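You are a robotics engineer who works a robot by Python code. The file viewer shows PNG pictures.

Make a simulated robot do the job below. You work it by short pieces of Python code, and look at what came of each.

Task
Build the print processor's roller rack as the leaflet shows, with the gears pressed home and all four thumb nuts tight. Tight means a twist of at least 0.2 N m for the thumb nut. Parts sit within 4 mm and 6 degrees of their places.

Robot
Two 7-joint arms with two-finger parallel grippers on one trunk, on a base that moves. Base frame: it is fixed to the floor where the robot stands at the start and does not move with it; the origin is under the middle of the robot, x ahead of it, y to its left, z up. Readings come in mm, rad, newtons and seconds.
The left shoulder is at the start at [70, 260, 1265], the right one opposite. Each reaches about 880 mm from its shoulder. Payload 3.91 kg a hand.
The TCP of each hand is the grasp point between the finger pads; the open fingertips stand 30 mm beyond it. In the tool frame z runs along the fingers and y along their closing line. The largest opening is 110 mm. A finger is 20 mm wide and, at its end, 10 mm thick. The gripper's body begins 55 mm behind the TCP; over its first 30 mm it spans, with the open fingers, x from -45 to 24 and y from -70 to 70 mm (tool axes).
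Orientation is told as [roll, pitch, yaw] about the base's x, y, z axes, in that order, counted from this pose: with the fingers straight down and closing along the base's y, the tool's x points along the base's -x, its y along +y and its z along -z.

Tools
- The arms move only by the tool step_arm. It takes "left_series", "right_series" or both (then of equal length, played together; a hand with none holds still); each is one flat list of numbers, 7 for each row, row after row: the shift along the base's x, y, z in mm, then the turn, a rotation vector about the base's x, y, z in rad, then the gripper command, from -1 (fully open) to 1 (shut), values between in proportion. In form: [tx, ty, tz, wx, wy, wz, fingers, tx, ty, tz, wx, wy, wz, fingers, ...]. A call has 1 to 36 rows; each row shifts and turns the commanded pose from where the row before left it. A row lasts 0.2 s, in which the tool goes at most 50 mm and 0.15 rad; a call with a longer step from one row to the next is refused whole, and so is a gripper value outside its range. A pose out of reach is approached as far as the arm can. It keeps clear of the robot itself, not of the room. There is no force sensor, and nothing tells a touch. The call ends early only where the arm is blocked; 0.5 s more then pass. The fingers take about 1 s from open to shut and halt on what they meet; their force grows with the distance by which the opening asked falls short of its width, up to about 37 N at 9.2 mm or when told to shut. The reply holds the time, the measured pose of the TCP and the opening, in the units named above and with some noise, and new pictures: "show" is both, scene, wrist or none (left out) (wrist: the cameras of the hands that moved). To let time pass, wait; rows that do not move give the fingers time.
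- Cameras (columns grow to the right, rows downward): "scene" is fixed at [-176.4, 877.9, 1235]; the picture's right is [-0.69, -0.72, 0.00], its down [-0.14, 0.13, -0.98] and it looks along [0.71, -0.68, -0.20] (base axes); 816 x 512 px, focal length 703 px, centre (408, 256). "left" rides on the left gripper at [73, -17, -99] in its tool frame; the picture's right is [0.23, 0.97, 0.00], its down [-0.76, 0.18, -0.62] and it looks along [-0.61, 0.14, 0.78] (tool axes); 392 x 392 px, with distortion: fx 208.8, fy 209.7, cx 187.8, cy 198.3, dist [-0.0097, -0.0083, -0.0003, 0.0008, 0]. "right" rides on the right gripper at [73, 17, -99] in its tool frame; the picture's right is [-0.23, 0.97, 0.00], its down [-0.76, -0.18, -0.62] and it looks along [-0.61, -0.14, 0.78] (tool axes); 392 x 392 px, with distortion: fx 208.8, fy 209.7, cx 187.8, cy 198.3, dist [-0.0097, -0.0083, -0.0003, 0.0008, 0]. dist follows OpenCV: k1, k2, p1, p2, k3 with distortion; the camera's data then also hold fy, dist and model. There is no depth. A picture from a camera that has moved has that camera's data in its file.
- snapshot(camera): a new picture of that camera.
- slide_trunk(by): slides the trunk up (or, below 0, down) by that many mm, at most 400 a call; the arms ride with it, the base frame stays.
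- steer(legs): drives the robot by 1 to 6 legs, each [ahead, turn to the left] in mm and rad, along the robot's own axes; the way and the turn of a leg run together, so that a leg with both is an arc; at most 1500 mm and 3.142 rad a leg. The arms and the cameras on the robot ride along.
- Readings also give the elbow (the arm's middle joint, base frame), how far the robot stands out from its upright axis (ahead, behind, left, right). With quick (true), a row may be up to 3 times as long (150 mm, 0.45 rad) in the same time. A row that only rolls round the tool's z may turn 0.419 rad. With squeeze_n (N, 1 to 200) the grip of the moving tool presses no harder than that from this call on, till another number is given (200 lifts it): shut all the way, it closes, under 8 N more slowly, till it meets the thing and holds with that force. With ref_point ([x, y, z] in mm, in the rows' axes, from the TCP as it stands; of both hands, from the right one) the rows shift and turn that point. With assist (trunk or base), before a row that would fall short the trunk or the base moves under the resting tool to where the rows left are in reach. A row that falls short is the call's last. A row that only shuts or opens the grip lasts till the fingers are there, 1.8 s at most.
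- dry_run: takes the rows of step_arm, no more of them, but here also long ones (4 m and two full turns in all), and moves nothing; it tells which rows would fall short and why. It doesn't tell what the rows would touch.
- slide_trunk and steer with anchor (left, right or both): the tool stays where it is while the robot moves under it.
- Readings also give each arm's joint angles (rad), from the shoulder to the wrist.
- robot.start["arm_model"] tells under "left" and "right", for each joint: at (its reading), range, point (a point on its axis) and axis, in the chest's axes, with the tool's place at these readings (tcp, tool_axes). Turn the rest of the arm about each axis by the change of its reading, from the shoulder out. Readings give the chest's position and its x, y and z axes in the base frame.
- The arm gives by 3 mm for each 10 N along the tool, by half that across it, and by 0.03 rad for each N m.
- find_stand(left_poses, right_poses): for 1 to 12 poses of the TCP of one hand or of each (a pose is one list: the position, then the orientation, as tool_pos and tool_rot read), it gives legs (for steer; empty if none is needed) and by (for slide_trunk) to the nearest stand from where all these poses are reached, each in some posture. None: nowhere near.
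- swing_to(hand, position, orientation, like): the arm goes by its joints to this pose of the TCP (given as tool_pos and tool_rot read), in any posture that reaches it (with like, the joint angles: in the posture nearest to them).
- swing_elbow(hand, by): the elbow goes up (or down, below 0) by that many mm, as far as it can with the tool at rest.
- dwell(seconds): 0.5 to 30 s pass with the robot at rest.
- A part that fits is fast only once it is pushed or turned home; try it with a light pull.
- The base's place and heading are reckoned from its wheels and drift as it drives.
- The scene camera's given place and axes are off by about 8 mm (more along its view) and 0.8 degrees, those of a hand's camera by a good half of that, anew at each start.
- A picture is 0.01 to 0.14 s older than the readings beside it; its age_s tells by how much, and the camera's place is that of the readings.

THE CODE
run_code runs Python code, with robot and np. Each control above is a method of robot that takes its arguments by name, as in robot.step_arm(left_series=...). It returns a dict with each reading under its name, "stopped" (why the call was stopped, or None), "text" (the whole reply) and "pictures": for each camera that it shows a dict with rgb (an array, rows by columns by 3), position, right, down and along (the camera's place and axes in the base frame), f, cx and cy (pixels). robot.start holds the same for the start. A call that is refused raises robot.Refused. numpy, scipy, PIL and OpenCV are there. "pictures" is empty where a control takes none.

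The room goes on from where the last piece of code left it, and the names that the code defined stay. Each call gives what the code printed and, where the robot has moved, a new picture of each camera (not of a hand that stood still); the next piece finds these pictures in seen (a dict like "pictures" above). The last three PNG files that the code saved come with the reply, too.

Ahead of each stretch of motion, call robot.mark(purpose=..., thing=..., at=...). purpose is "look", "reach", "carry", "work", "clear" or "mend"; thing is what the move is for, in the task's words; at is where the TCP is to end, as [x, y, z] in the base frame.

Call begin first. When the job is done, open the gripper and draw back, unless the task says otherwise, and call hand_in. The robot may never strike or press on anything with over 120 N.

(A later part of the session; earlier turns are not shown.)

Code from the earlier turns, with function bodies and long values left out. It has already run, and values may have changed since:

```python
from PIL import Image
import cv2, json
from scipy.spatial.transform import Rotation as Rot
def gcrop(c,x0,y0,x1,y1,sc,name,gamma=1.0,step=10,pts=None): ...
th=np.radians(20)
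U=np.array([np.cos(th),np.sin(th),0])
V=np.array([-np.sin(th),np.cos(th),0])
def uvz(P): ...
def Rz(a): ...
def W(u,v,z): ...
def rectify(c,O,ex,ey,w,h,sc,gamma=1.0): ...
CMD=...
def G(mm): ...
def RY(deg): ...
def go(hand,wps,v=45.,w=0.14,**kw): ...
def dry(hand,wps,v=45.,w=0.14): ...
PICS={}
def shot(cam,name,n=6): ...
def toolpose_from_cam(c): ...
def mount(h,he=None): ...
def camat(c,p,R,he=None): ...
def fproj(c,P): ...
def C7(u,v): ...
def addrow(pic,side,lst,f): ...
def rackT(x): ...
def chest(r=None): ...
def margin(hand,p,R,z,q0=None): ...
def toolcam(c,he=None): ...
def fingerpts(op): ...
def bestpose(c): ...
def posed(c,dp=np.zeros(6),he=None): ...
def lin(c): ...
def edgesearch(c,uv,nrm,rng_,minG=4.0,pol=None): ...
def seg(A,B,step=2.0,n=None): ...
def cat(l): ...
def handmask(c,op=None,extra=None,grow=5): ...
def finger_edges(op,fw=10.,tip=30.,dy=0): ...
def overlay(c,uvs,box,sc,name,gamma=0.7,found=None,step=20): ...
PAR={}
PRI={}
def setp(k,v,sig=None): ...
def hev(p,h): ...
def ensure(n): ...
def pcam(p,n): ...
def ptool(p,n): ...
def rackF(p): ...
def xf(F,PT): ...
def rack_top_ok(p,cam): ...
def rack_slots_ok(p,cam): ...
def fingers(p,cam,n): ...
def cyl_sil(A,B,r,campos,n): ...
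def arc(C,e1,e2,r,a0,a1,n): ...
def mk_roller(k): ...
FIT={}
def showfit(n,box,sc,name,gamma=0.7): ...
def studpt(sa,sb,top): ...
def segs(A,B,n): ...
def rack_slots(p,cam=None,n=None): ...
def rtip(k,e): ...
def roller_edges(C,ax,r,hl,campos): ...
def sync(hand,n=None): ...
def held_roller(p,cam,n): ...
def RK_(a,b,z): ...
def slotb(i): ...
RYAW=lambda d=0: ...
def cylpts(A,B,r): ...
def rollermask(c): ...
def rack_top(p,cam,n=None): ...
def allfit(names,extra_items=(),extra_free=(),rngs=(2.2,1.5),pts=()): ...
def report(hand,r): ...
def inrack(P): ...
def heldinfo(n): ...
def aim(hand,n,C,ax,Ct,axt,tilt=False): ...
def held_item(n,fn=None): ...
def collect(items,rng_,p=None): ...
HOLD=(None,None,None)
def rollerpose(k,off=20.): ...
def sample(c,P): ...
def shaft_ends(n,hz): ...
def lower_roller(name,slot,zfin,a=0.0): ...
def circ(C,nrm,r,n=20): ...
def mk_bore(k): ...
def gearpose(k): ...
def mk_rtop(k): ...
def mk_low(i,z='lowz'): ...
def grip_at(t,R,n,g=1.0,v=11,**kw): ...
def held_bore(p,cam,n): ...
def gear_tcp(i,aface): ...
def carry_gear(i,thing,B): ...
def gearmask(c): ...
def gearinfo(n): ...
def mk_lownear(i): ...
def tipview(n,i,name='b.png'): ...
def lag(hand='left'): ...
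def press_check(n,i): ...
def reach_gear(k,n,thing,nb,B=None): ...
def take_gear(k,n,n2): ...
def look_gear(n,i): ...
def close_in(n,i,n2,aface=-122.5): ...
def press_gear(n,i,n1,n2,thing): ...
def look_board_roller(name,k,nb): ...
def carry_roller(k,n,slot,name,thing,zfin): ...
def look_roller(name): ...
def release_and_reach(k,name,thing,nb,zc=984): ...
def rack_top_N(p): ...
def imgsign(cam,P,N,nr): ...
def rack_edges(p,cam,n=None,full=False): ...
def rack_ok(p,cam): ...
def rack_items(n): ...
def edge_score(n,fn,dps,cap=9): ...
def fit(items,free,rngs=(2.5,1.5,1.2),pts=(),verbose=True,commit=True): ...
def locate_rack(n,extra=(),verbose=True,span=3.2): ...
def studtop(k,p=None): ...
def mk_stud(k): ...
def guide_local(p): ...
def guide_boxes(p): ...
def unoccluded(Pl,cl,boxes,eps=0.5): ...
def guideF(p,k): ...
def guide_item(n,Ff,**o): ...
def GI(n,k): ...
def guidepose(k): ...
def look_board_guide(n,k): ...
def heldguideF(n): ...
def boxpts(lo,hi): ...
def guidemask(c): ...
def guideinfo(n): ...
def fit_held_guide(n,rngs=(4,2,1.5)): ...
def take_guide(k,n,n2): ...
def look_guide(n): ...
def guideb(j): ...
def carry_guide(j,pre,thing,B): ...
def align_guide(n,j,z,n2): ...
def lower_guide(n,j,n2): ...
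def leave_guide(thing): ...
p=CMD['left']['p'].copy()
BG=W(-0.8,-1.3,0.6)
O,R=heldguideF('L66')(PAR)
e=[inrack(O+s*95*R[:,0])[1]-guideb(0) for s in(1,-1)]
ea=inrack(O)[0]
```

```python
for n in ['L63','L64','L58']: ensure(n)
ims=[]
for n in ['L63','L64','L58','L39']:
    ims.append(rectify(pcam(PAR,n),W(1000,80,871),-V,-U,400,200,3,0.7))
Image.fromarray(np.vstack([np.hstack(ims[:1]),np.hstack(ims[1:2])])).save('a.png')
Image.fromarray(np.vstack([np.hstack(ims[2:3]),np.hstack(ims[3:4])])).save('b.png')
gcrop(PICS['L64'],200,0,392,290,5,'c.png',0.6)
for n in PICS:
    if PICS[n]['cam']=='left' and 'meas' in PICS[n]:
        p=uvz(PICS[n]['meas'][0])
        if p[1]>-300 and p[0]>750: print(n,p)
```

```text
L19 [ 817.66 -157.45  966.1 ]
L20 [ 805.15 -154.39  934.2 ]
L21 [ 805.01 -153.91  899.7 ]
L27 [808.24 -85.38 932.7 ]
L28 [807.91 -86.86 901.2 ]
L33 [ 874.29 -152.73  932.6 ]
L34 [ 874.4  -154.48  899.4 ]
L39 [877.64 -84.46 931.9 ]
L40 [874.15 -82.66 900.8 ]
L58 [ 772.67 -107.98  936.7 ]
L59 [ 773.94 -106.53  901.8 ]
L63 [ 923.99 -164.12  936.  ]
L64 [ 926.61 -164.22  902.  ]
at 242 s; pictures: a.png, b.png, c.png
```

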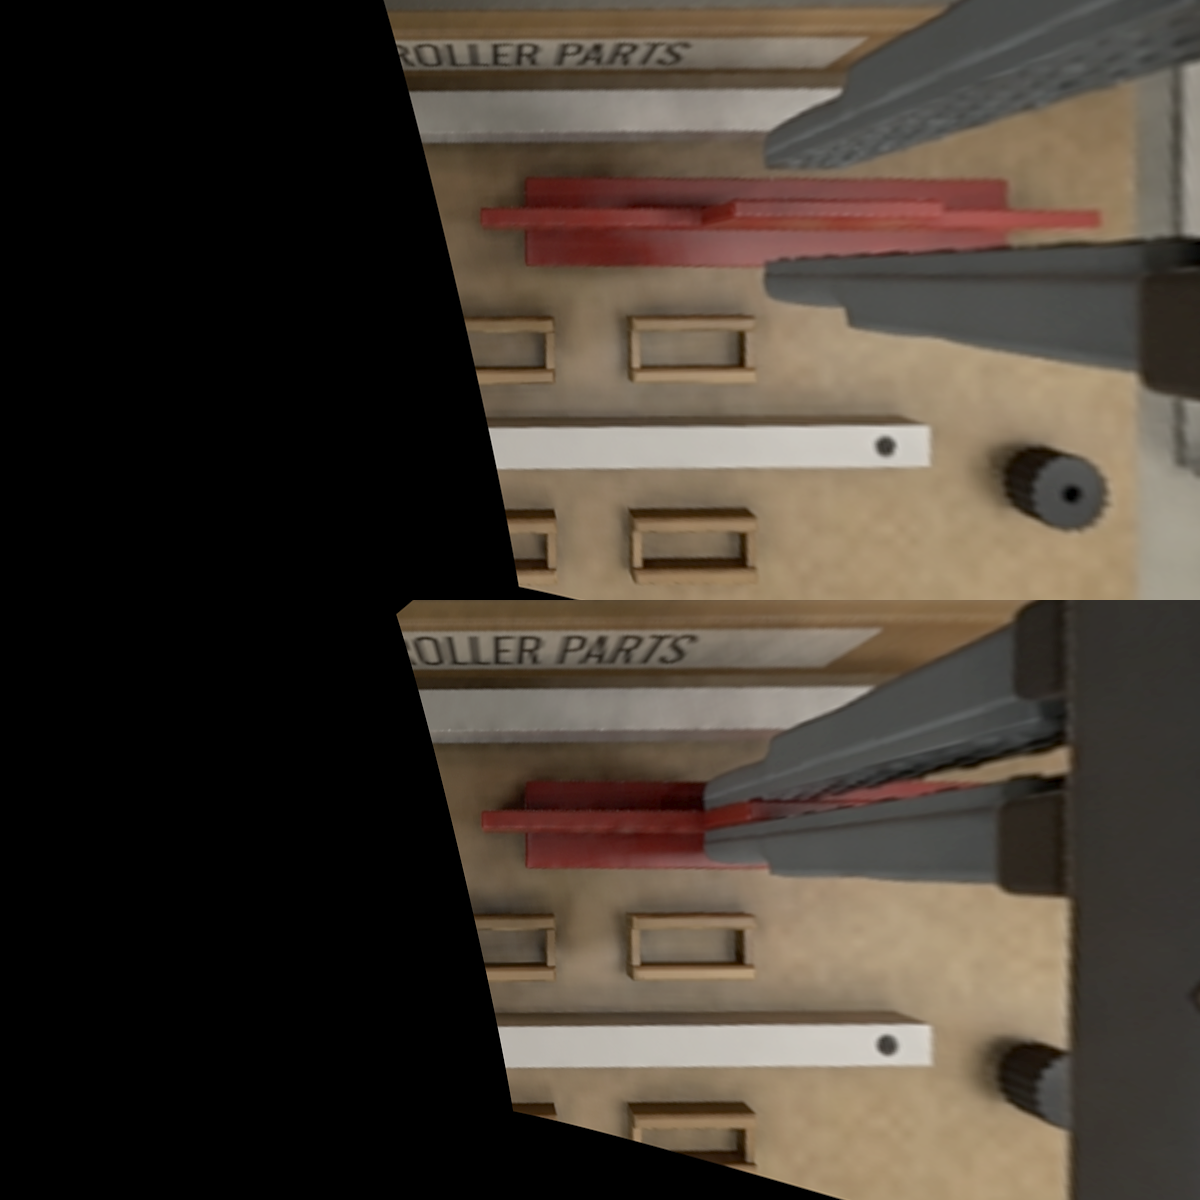

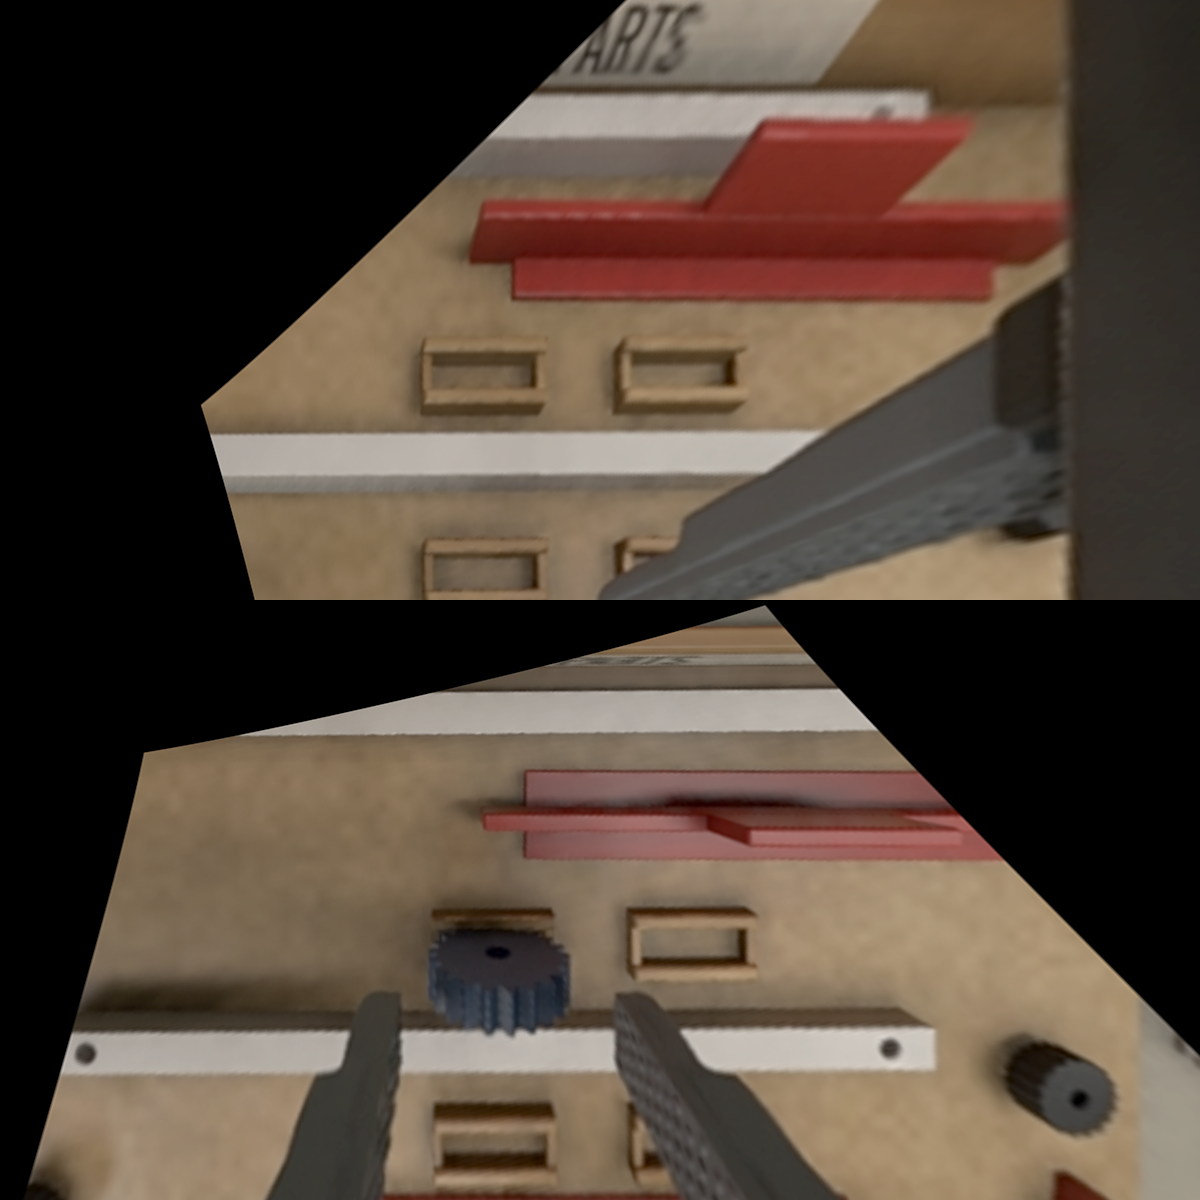

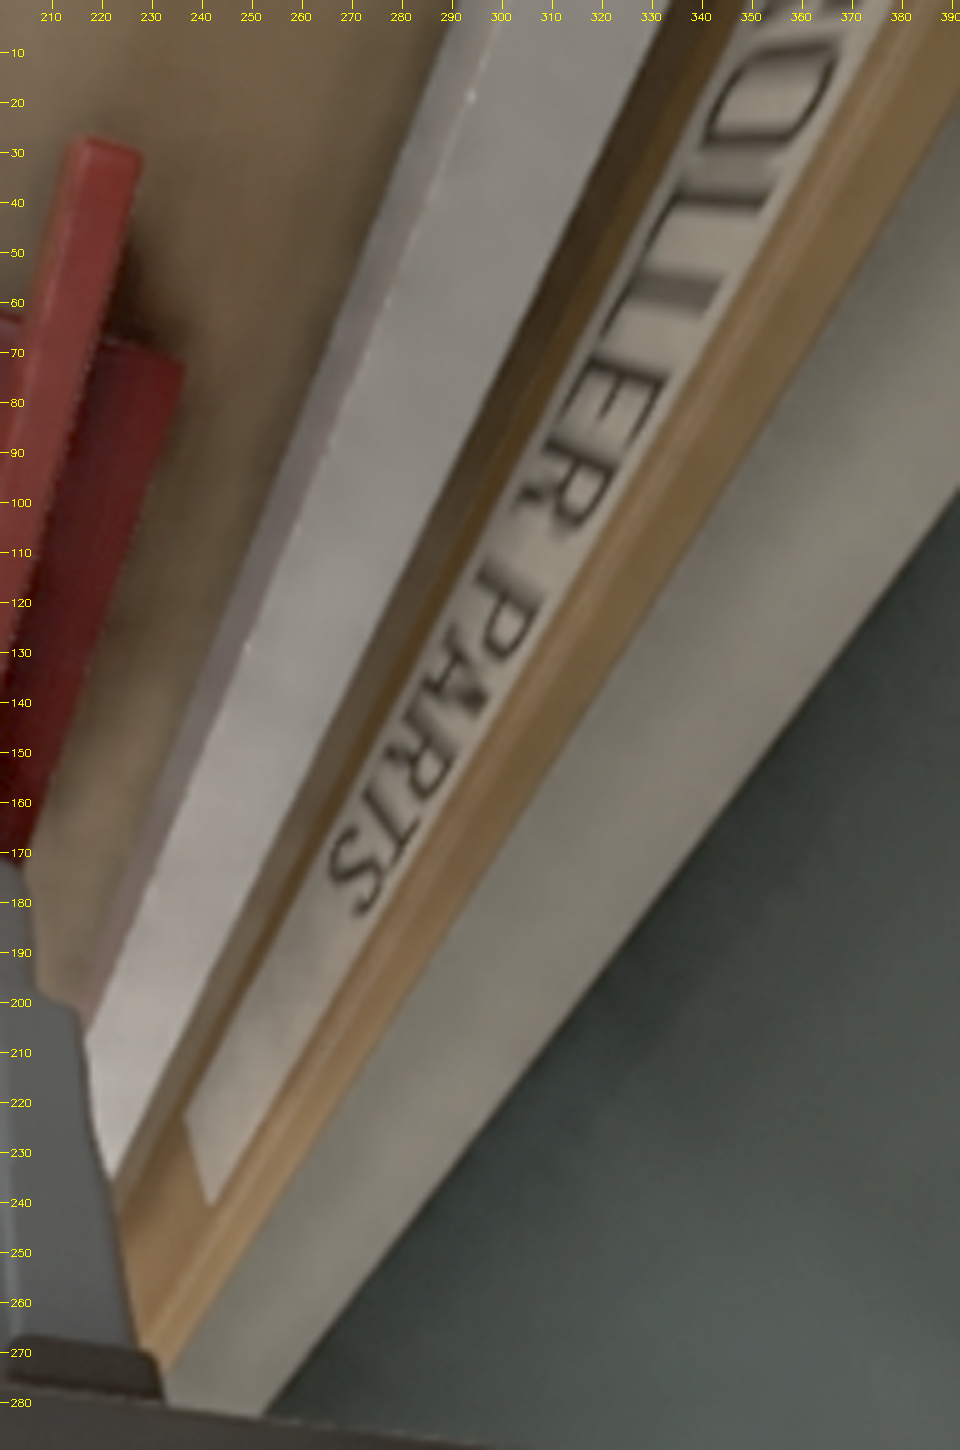

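```python
for k,v,s in [('bL',149.8,1),('bW',7,0.5),('bH',12.5,2),('bP',134.7,1),('bR',3.5,0.5),('B1u',850,3),('B1v',-82.5,3),('B1yaw',90.4,1),('B2u',962.5,3),('B2v',-82.5,3),('B2yaw',90.4,1),
              ('lipu',980,3),('lipyaw',90.4,1),('liph',40,4),('lipt',6,2),('lab0',6,3),('lab1',36,3)]: setp(k,v,s)
def barF(p,k): return W(p[k+'u'],p[k+'v'],p['bz0']),Rz(th+np.radians(p[k+'yaw']))
def bar_local(p,N=50):
    L,w,h=p['bL'],p['bW'],p['bH']; l=[]
    for s in(1,-1):
        l.append(seg([-L+2,s*w,h],[L-2,s*w,h],n=N)); l.append(seg([-L+2,s*w,0],[L-2,s*w,0],n=N//2))
        l.append(seg([s*L,-w+1.5,h],[s*L,w-1.5,h],n=6)); l.append(arc(np.array([s*p['bP'],0,h]),np.array([1.,0,0]),np.array([0,1.,0]),p['bR'],0,360,16))
    return cat(l)
def bar_boxes(p): return [([-p['bL'],-p['bW'],0],[p['bL'],p['bW'],p['bH']])]
def bar_item(n,Ff,others=(),**o):
    fn=lambda p,cam,n=None: xf(Ff(p),bar_local(p))
    def ok(p,cam):
        O,R=Ff(p); Pl=bar_local(p)[0]; k=unoccluded(Pl,(cam['position']-O)@R,bar_boxes(p),0.2)
        Pw=Pl@R.T+O
        for F2,bx in others:
            O2,R2=F2; k&=unoccluded((Pw-O2)@R2,(cam['position']-O2)@R2,bx,-1.5)
        return k
    return (n,fn,dict(ok=ok,minG=4,**o))
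def lipF(p): return W(p['lipu'],-82.5,p['bz0']),Rz(th+np.radians(p['lipyaw']))
def lip_local(p):
    return cat([seg([-250,0,0],[200,0,0],n=50),seg([-250,0,p['liph']],[200,0,p['liph']],n=50),seg([-250,-p['lipt'],p['liph']],[200,-p['lipt'],p['liph']],n=50),
                seg([-100,0.3,p['lab0']],[100,0.3,p['lab0']],n=30),seg([-100,0.3,p['lab1']],[100,0.3,p['lab1']],n=30)])
def lip_item(n):
    fn=lambda p,cam,n=None: xf(lipF(p),lip_local(p))
    def ok(p,cam):
        Pw=fn(p,cam)[0]; k=np.ones(len(Pw),bool)
        for (O2,R2),bx in [(barF(p,'B2'),bar_boxes(p)),(guideF(p,'G3'),guide_boxes(p))]: k&=unoccluded((Pw-O2)@R2,(cam['position']-O2)@R2,bx,-0.7)
        return k
    return (n,fn,dict(ok=ok,minG=2))
names=['L63','L64','L58','L59','L39','L33','L27','L20']
for n in names: ensure(n)
oth=[(guideF(PAR,'G3'),guide_boxes(PAR))]
items=[bar_item(n,lambda p,k=k:barF(p,k),oth) for n in names for k in('B1','B2')]
fr=['bL','bW','bH','bP','bR','B1u','B1v','B1yaw','B2u','B2v','B2yaw']
fit(items,fr,rngs=(4,3)); fit(items,fr+[n+'*' for n in names],rngs=(2.5,1.5,1.2))
D=FIT['D']
FIT['D']=D+collect([lip_item(n) for n in names],2)
showfit('L64',(0,0,392,290),4,'a.png'); showfit('L39',(0,0,392,290),4,'b.png'); showfit('L58',(0,0,392,290),4,'c.png')
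```

```text
bL=149.35(0.15) bW=6.92(0.02) bH=11.75(0.05) bP=134.54(0.11) bR=3.54(0.05) B1u=849.49(0.03) B1v=-82.15(0.11) B1yaw=90.44(0.02) B2u=962.66(0.04) B2v=-83.16(0.15) B2yaw=90.46(0.03)
rms [('L63', 83, 1.13), ('L63', 50, 0.95), ('L64', 82, 1.84), ('L64', 50, 2.61), ('L58', 75, 0.18), ('L58', 44, 0.32), ('L59', 83, 0.18), ('L59', 17, 0.19), ('L39', 126, 0.61), ('L39', 74, 0.2), ('L33', 66, 0.32), ('L33', 70, 0.33), ('L27', 135, 0.59), ('L20', 100, 1.16)] pts 
bL=149.54(0.27) bW=6.92(0.02) bH=11.48(0.11) bP=134.73(0.24) bR=3.51(0.05) B1u=849.67(0.22) B1v=-82.16(0.31) B1yaw=90.36(0.04) B2u=962.98(0.25) B2v=-82.45(0.40) B2yaw=90.50(0.05)
rms [('L63', 83, 0.2), ('L63', 50, 0.14), ('L64', 82, 0.12), ('L64', 50, 0.15), ('L58', 75, 0.12), ('L58', 44, 0.23), ('L59', 83, 0.11), ('L59', 17, 0.19), ('L39', 126, 0.14), ('L39', 74, 0.13), ('L33', 67, 0.14), ('L33', 70, 0.28), ('L27', 128, 0.1), ('L20', 101, 0.13)] pts
at 242 s; pictures: a.png, b.png, c.png
```

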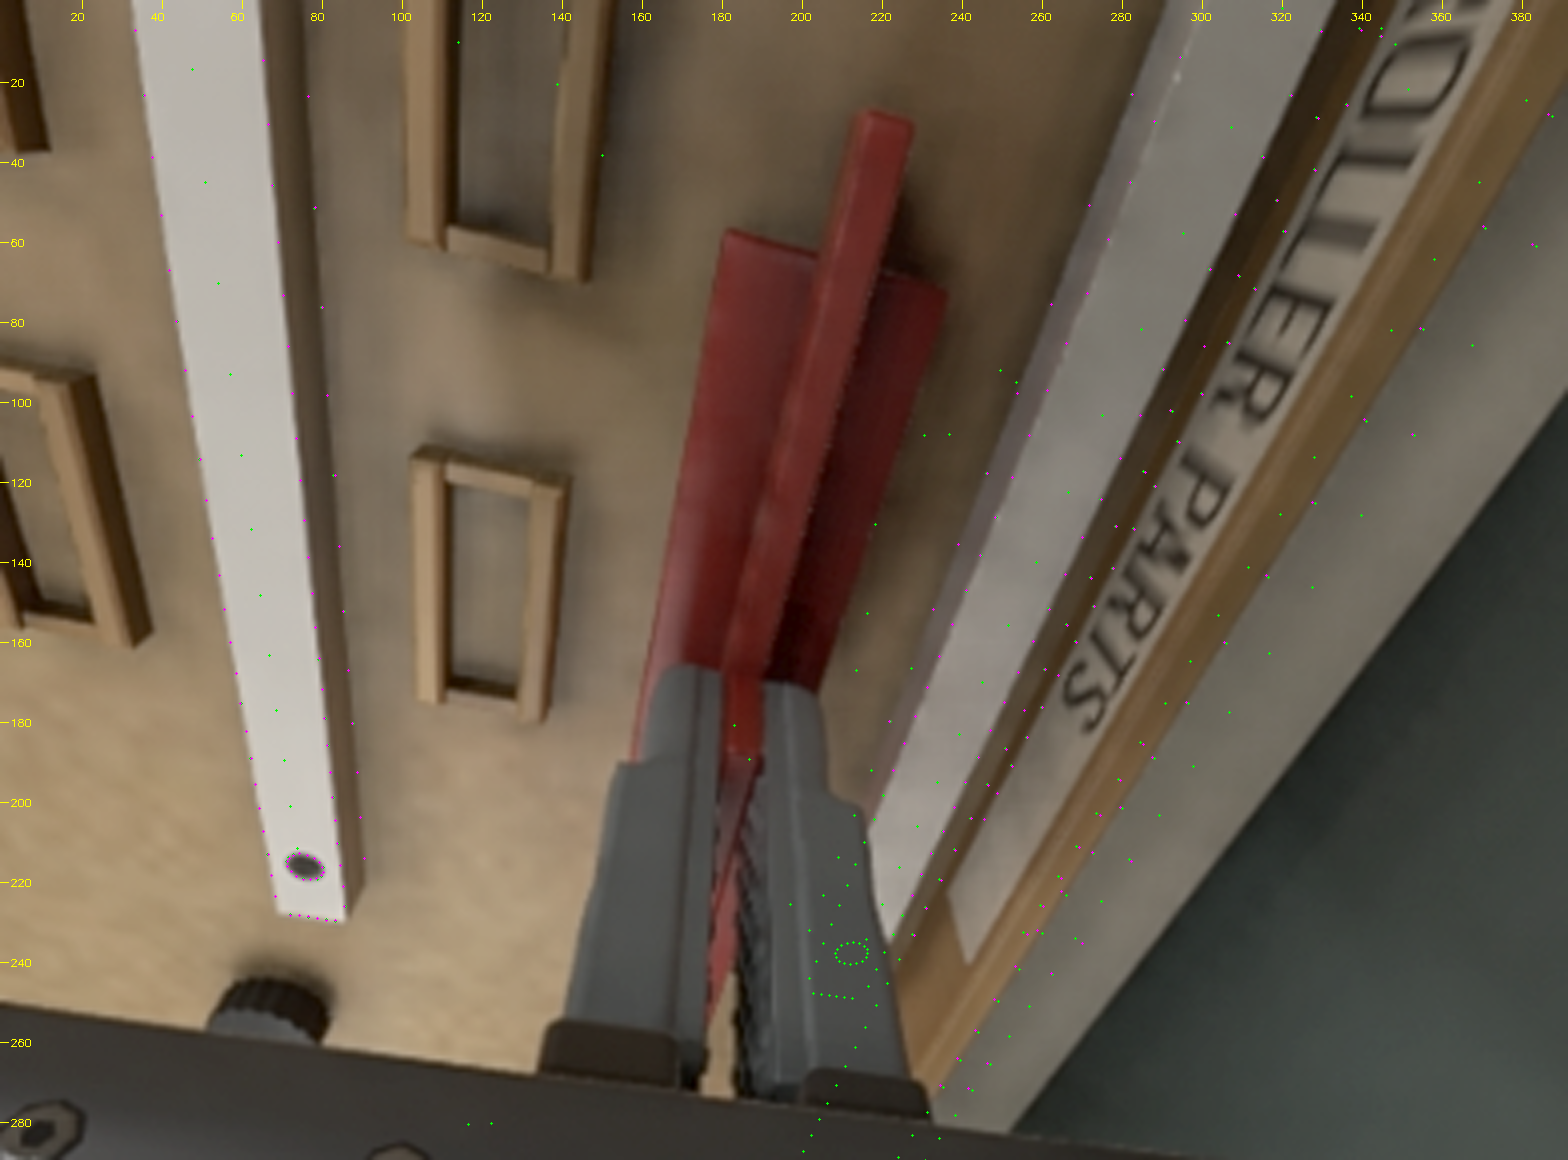

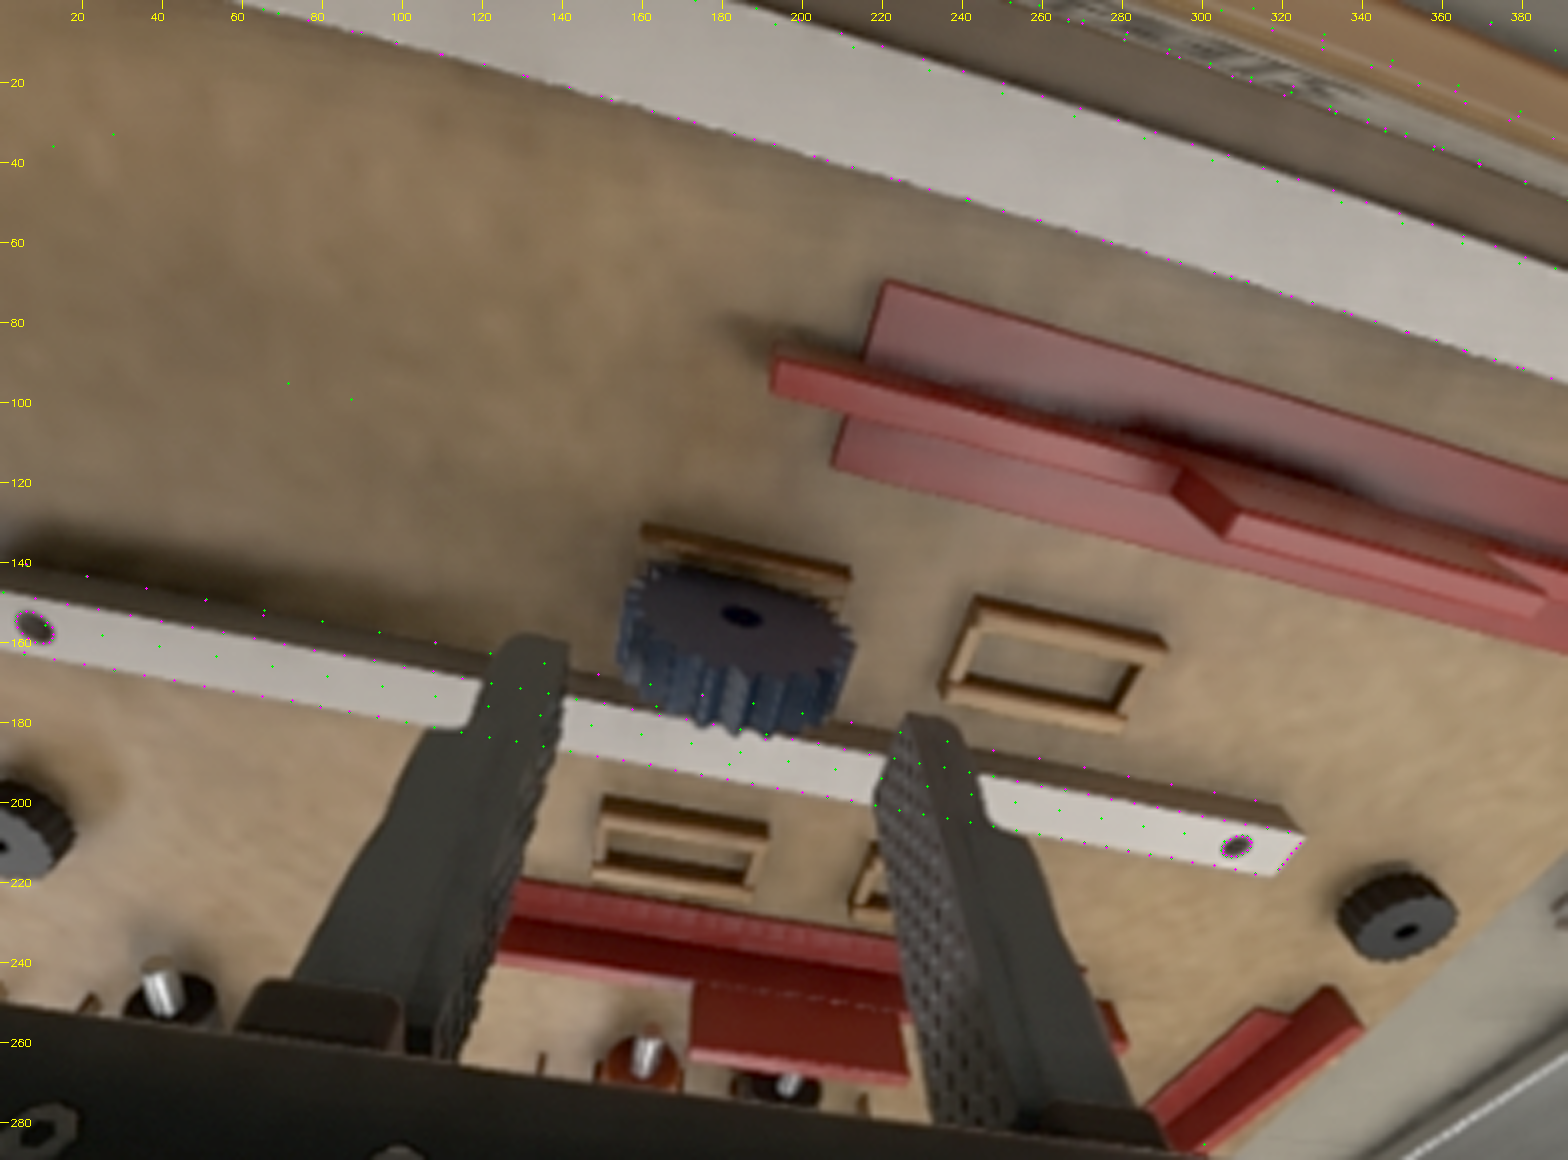

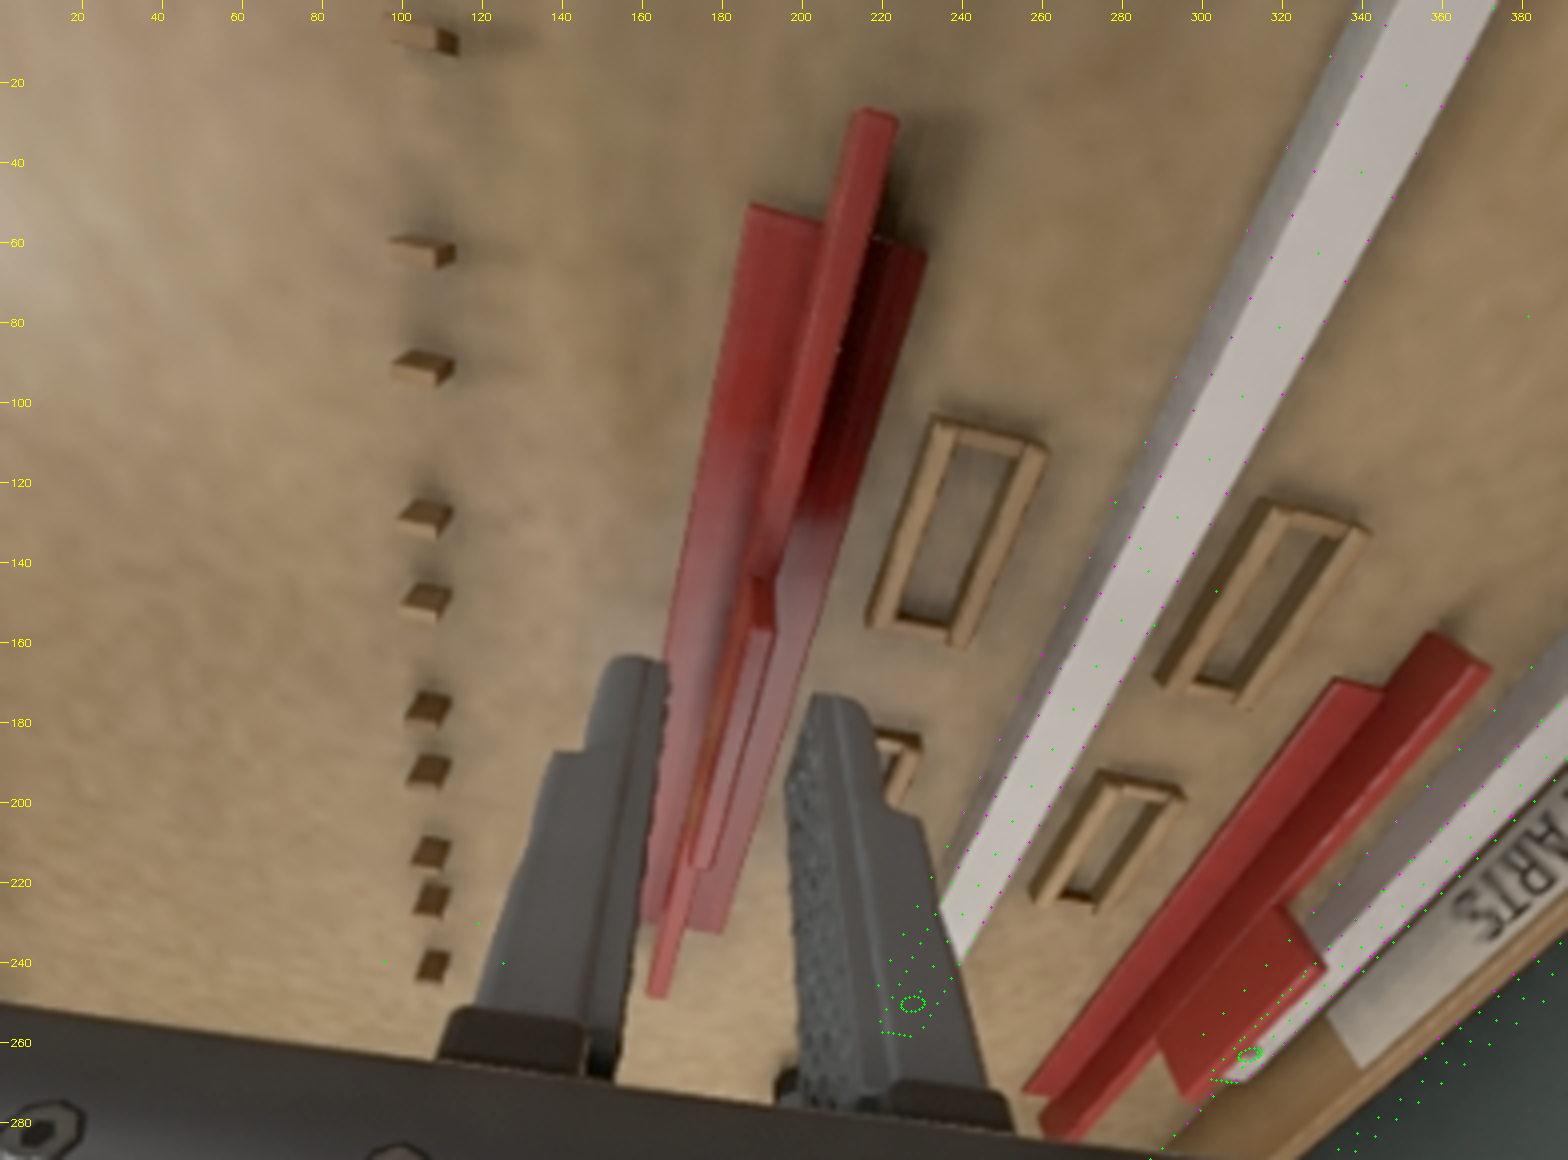

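```python
from scipy.ndimage import map_coordinates, gaussian_filter1d
from scipy.signal import find_peaks
O2,R2=barF(PAR,'B2'); ex=R2[:,0]; eu=-R2[:,1]
sc=14; im=np.full((60*sc,60*sc,3),255,np.uint8)
def pix(u,z): return (int((u+15)*sc),int((50-z)*sc))
for u in range(-15,46,5): cv2.line(im,pix(u,-10),pix(u,50),(225,225,225),1); cv2.putText(im,str(u),pix(u,-8),0,0.4,(0,0,0))
for z in range(-10,51,5): cv2.line(im,pix(-15,z),pix(45,z),(225,225,225),1); cv2.putText(im,str(z),pix(-14.5,z),0,0.4,(0,0,0))
for n,col,xr in [('L39',(255,0,0),(-95,-75)),('L64',(0,150,0),(-118,-100)),('L63',(0,0,255),(-118,-100)),('L58',(200,0,200),(-125,-105))]:
    cam=pcam(PAR,n); cl=cam['position']-O2; cu,cz=cl@eu,cl[2]
    us=np.arange(-15,110,0.1); xs=np.linspace(*xr,30)
    P=O2+us[:,None,None]*eu+xs[None,:,None]*ex+np.array([0,0,15.])
    uv=fproj(cam,P.reshape(-1,3)); val=np.stack([map_coordinates(cam['rgb'][...,k].astype(float),[uv[:,1],uv[:,0]],order=1,cval=np.nan) for k in range(3)],-1).reshape(len(us),len(xs),3).mean(1)
    g=np.linalg.norm(gaussian_filter1d(val,2,axis=0,order=1),axis=1); g=np.nan_to_num(g)
    pk,_=find_peaks(g,prominence=0.35)
    print(n,round(cu,1),round(cz,1),[(round(us[k],1),round(g[k],1)) for k in pk])
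    for k in pk:
        f=lambda z: cu+(us[k]-cu)*(cz-z)/(cz-15)
        cv2.line(im,pix(f(-5),-5),pix(f(50),50),col,1)
cv2.rectangle(im,pix(-7,0),pix(7,11.5),(0,0,0),2)
Image.fromarray(im).save('a.png')
tc=toolcam(PICS['L63'])
Image.fromarray(np.hstack([rectify(toolcam(PICS[n]),np.array([10,-45,35.]),np.array([0,1.,0]),np.array([0,0,-1.]),90,90,8,0.6) for n in('L63','L64')])).save('b.png')
print(PICS['L63']['open'],PICS['L64']['open'])
```

```text
L39 -7.4 163.1 [(np.float64(-9.9), np.float64(0.7)), (np.float64(-7.0), np.float64(13.3)), (np.float64(6.6), np.float64(20.6)), (np.float64(7.9), np.float64(3.5)), (np.float64(12.0), np.float64(0.5)), (np.float64(14.1), np.float64(1.9)), (np.float64(14.9), np.float64(7.2)), (np.float64(18.2), np.float64(6.1)), (np.float64(19.3), np.float64(1.9)), (np.float64(20.4), np.float64(3.3)), (np.float64(21.3), np.float64(2.4)), (np.float64(24.3), np.float64(0.5)), (np.float64(26.7), np.float64(5.6)), (np.float64(96.4), np.float64(3.2)), (np.float64(97.8), np.float64(21.5)), (np.float64(99.4), np.float64(16.4)), (np.float64(100.4), np.float64(3.4)), (np.float64(101.3), np.float64(11.8)), (np.float64(101.8), np.float64(14.9)), (np.float64(102.7), np.float64(4.0)), (np.float64(104.5), np.float64(17.5)), (np.float64(105.1), np.float64(43.4)), (np.float64(105.6), np.float64(32.2)), (np.float64(106.7), np.float64(8.1)), (np.float64(107.2), np.float64(24.1)), (np.float64(107.9), np.float64(29.1))]
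L64 -52.3 133.2 [(np.float64(-5.6), np.float64(2.4)), (np.float64(5.2), np.float64(8.6)), (np.float64(9.4), np.float64(1.4)), (np.float64(11.9), np.float64(2.7)), (np.float64(24.2), np.float64(5.2)), (np.float64(26.3), np.float64(1.6)), (np.float64(28.9), np.float64(1.1)), (np.float64(34.1), np.float64(1.6)), (np.float64(59.6), np.float64(5.4))]
L63 -54.3 167.5 [(np.float64(-14.4), np.float64(0.5)), (np.float64(1.6), np.float64(2.3)), (np.float64(5.5), np.float64(7.6)), (np.float64(10.5), np.float64(1.0)), (np.float64(12.6), np.float64(3.3)), (np.float64(22.3), np.float64(4.6)), (np.float64(24.4), np.float64(1.9)), (np.float64(26.5), np.float64(1.1)), (np.float64(31.6), np.float64(1.9)), (np.float64(63.8), np.float64(5.2))]
L58 -204.5 168.3 [(np.float64(-13.0), np.float64(1.5)), (np.float64(-6.2), np.float64(4.8)), (np.float64(2.4), np.float64(5.8)), (np.float64(6.3), np.float64(1.0)), (np.float64(35.6), np.float64(3.1)), (np.float64(39.3), np.float64(1.3)), (np.float64(42.7), np.float64(0.7)), (np.float64(48.7), np.float64(3.0))]
22.4 5.2
at 242 s; pictures: a.png, b.png
```

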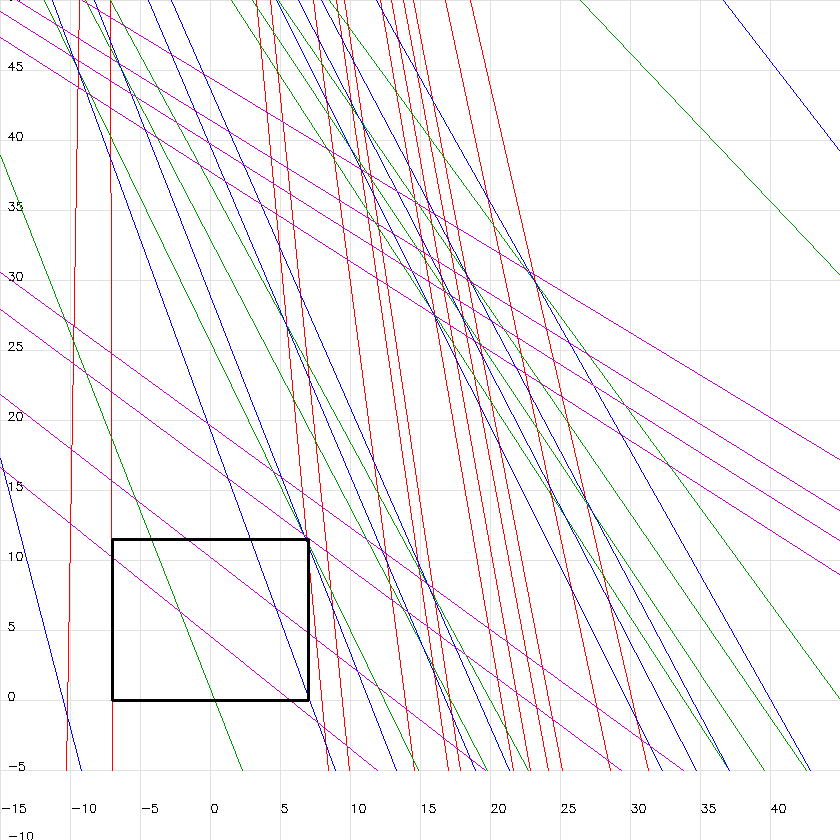

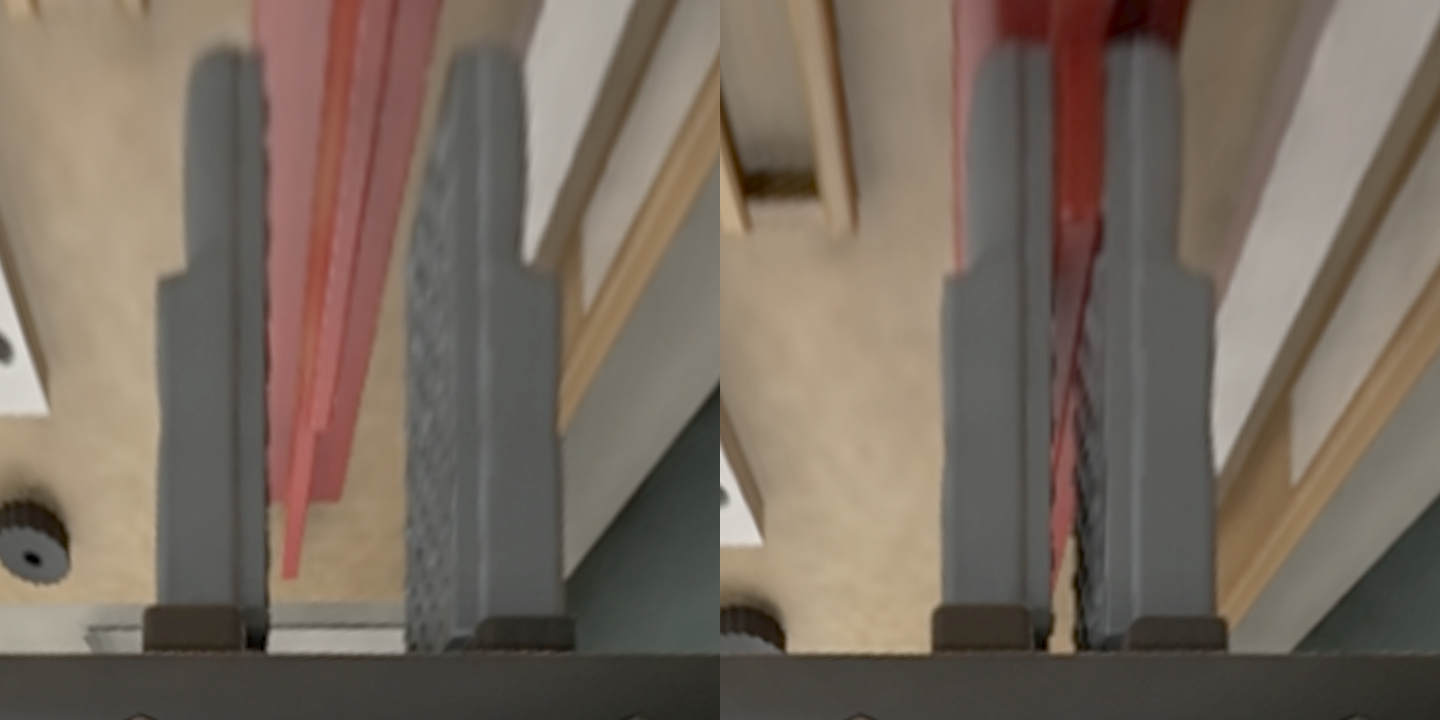

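```python
BOFF=57.; BZ=32.3
tc=toolcam(PICS['L63']); print(fproj(tc,np.array([[134.7-BOFF,0,20.8],[134.7-BOFF,0,54],[134.7-BOFF+4,0,20.8]])))
def barpose(k):
    O,R=barF(PAR,k); return O+R@np.array([BOFF,0,BZ]),RY(-180+PAR[k+'yaw'])
def look_board_bar(n,k,rngs=(5,3,1.5)):
    c=shot('left',n); ensure(n)
    for s_ in('u','v'): PRI[k+s_]=(PAR[k+s_],3)
    PRI[k+'yaw']=(PAR[k+'yaw'],2)
    fit([bar_item(n,lambda p:barF(p,k))],[k+'u',k+'v',k+'yaw'],rngs=rngs); print('tool-target',uvz(ptool(PAR,n)[0]-barpose(k)[0])); showfit(n,(0,0,392,290),3,'a.png')
t,R=barpose('B1'); print(uvz(t))
for P,y in [(RK_(94.8,BOFF,60),-96),(RK_(-94.8,BOFF,70),-96),(RK_(-94.8,134.7,80),-96),(RK_(-94.8,134.7,45),-96),(RK_(-94.8,134.7,45),-270),(RK_(-94.8,134.7,45),-20),(RK_(94.8,-134.7,45),-186),(RK_(-94.8,-134.7,45),-186)]:
    print(uvz(P),y,[margin('left',P,RY(y),z) for z in (1425,1390,1350)])
p=CMD['left']['p'].copy()
BB=W(-1.8,0.3,0)
wps=[(W(750,-330,1005),RY(-140),G(26)),(W(835,-75,975),RY(-93),None),(t+[0,0,46]-BB,R,None,35),(t+[0,0,28]-BB,None,None,12),HOLD]
print(dry('left',[(p+[0,0,45],None,None)]+wps+[(t,None,None)]))
leave_guide('third guide')
robot.mark(purpose='reach',thing='first tie bar',at=list(t))
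go('left',wps)
look_board_bar('L68','B1')
```

```text
[[220.94  43.38]
 [213.06  41.52]
 [224.01  31.94]]
[849.32 -25.17 890.6 ]
[ 793.3  -486.31  996.75] -96 [0.4, 0.4, 0.4]
[ 604.71 -466.83 1006.75] -96 [0.4, 0.4, 0.3]
[ 612.69 -389.54 1016.75] -96 [0.3, 0.2, 0.15]
[ 612.69 -389.54  981.75] -96 [0.4, 0.3, 0.2]
[ 612.69 -389.54  981.75] -270 [0.4, 0.3, 0.2]
[ 612.69 -389.54  981.75] -20 [-1, -1, -1]
[ 773.61 -677.    981.75] -186 [0.05, 0.2, 0.3]
[ 585.01 -657.52  981.75] -186 [0.4, 0.4, 0.4]
every row is in reach
left t=248.0 at [849.49 -26.44 921.4 ] err [-1.63 -0.97  2.8 ] rot-err(mrad) [-3.  2.  0.] open 26.1 q [ 1.29  1.41 -1.95  1.29 -0.92  0.12  0.6 ] chestz 1359.6 stopped None
B1u=850.03(0.08) B1v=-82.70(0.09) B1yaw=90.29(0.05)
rms [('L68', 106, 0.27)] pts 
tool-target [-0.04 -1.37 30.32]
at 248 s; pictures: scene, left, a.png
```

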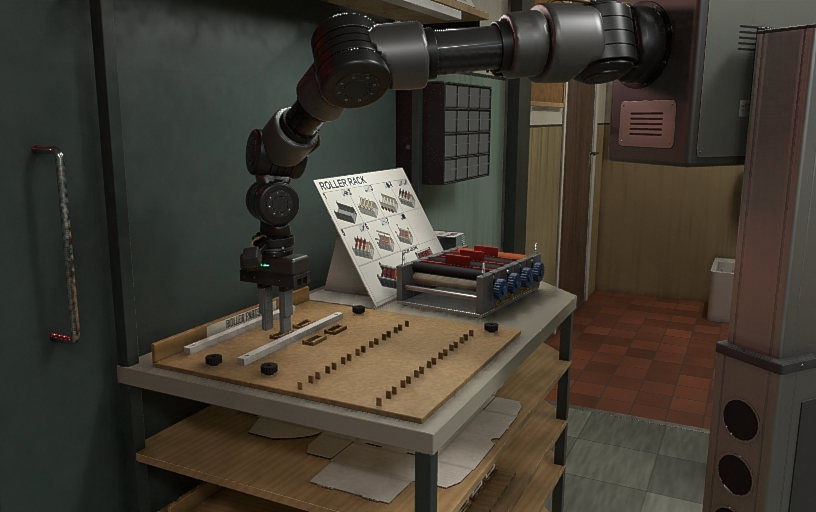

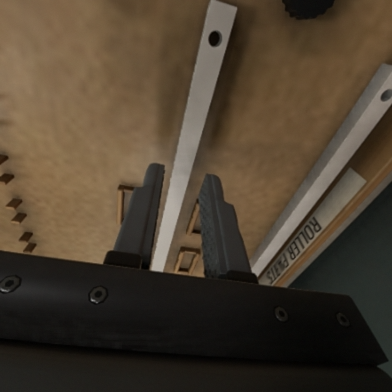

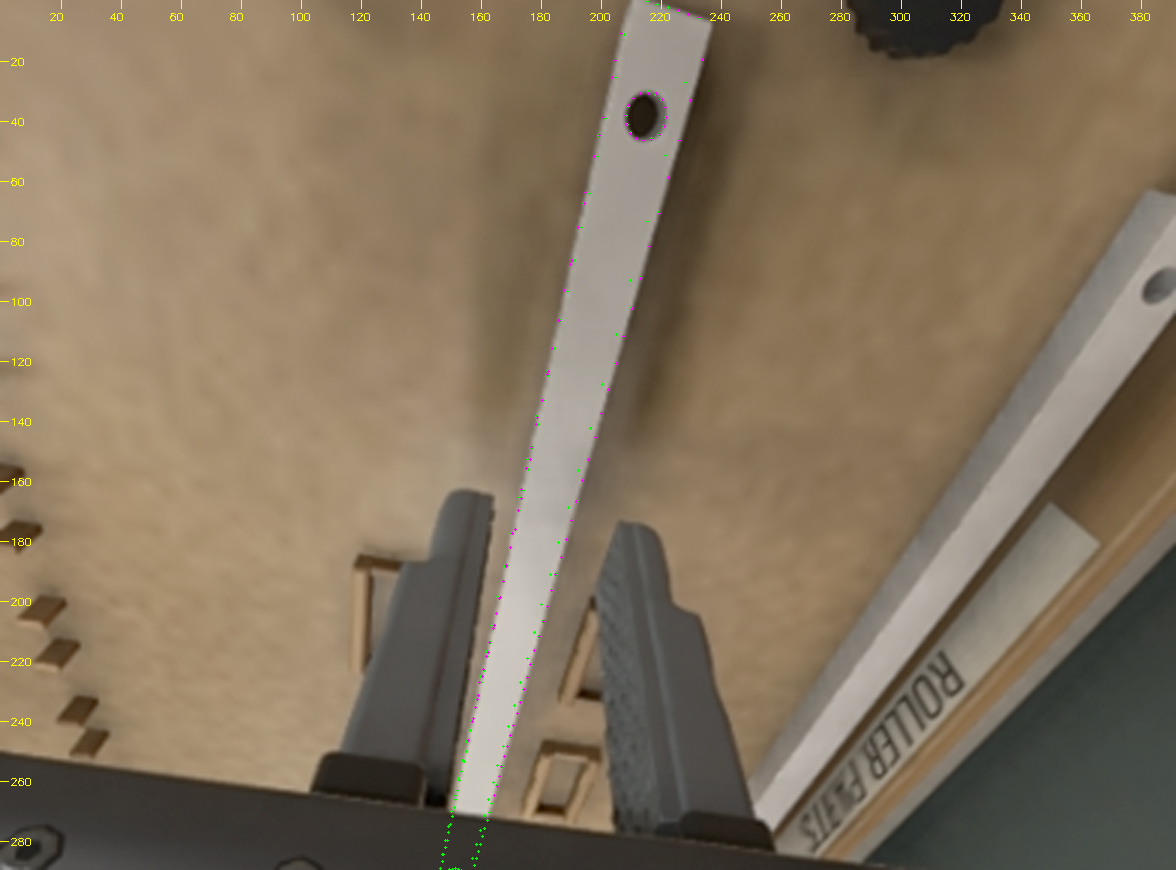

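```python
BOFF=52.
def heldbarF(n):
    def F(p):
        t,R=ptool(p,n); Rl=Rot.from_rotvec([p['wrx']/1000,p['wry']/1000,p['wrz']/1000]).as_matrix()@np.diag([1,-1,-1.])
        return t+R@(np.array([0,p['wy'],p['wz']])+Rl[:,0]*p['wx']),R@Rl
    return F
WK=['wx','wy','wz','wrx','wry','wrz']
def fit_held_bar(n,rngs=(4,2,1.5)):
    fit([bar_item(n,heldbarF(n),mask=handmask(PICS[n],grow=3))],WK,rngs=rngs)
def take_bar(k,n,n2):
    t,R=barpose(k); grip_at(t,R,n,v=11)
    c=shot('left',n2); ensure(n2); tt,RR=ptool(PAR,n2); q=RR.T@(barF(PAR,k)[0]-tt); print('expected',q)
    for kk,v,sg in [('wx',q[0],1.5),('wy',0,0.3),('wz',q[2],0.7),('wrx',0,3),('wry',0,3),('wrz',0,3)]: setp(kk,v,sg)
    fit_held_bar(n2); showfit(n2,(0,0,392,290),3,'a.png')
take_bar('B1','L68','L69')
```

```text
left t=250.1 at [849.32 -29.25 890.8 ] err [-1.73 -0.96  0.73] rot-err(mrad) [-3.  2.  2.] open 13.1 q [ 1.2   1.36 -1.97  1.24 -0.82  0.15  0.62] chestz 1359.6 stopped None
grip offset [-0.23  0.82 -0.28]
expected [-53.05   0.71  32.9 ]
wx=-52.49(0.10) wy=-0.21(0.11) wz=32.27(0.54) wrx=-0.58(2.93) wry=0.70(2.91) wrz=-1.70(1.18)
rms [('L69', 59, 0.29)] pts
at 250 s; pictures: scene, left, a.png
```

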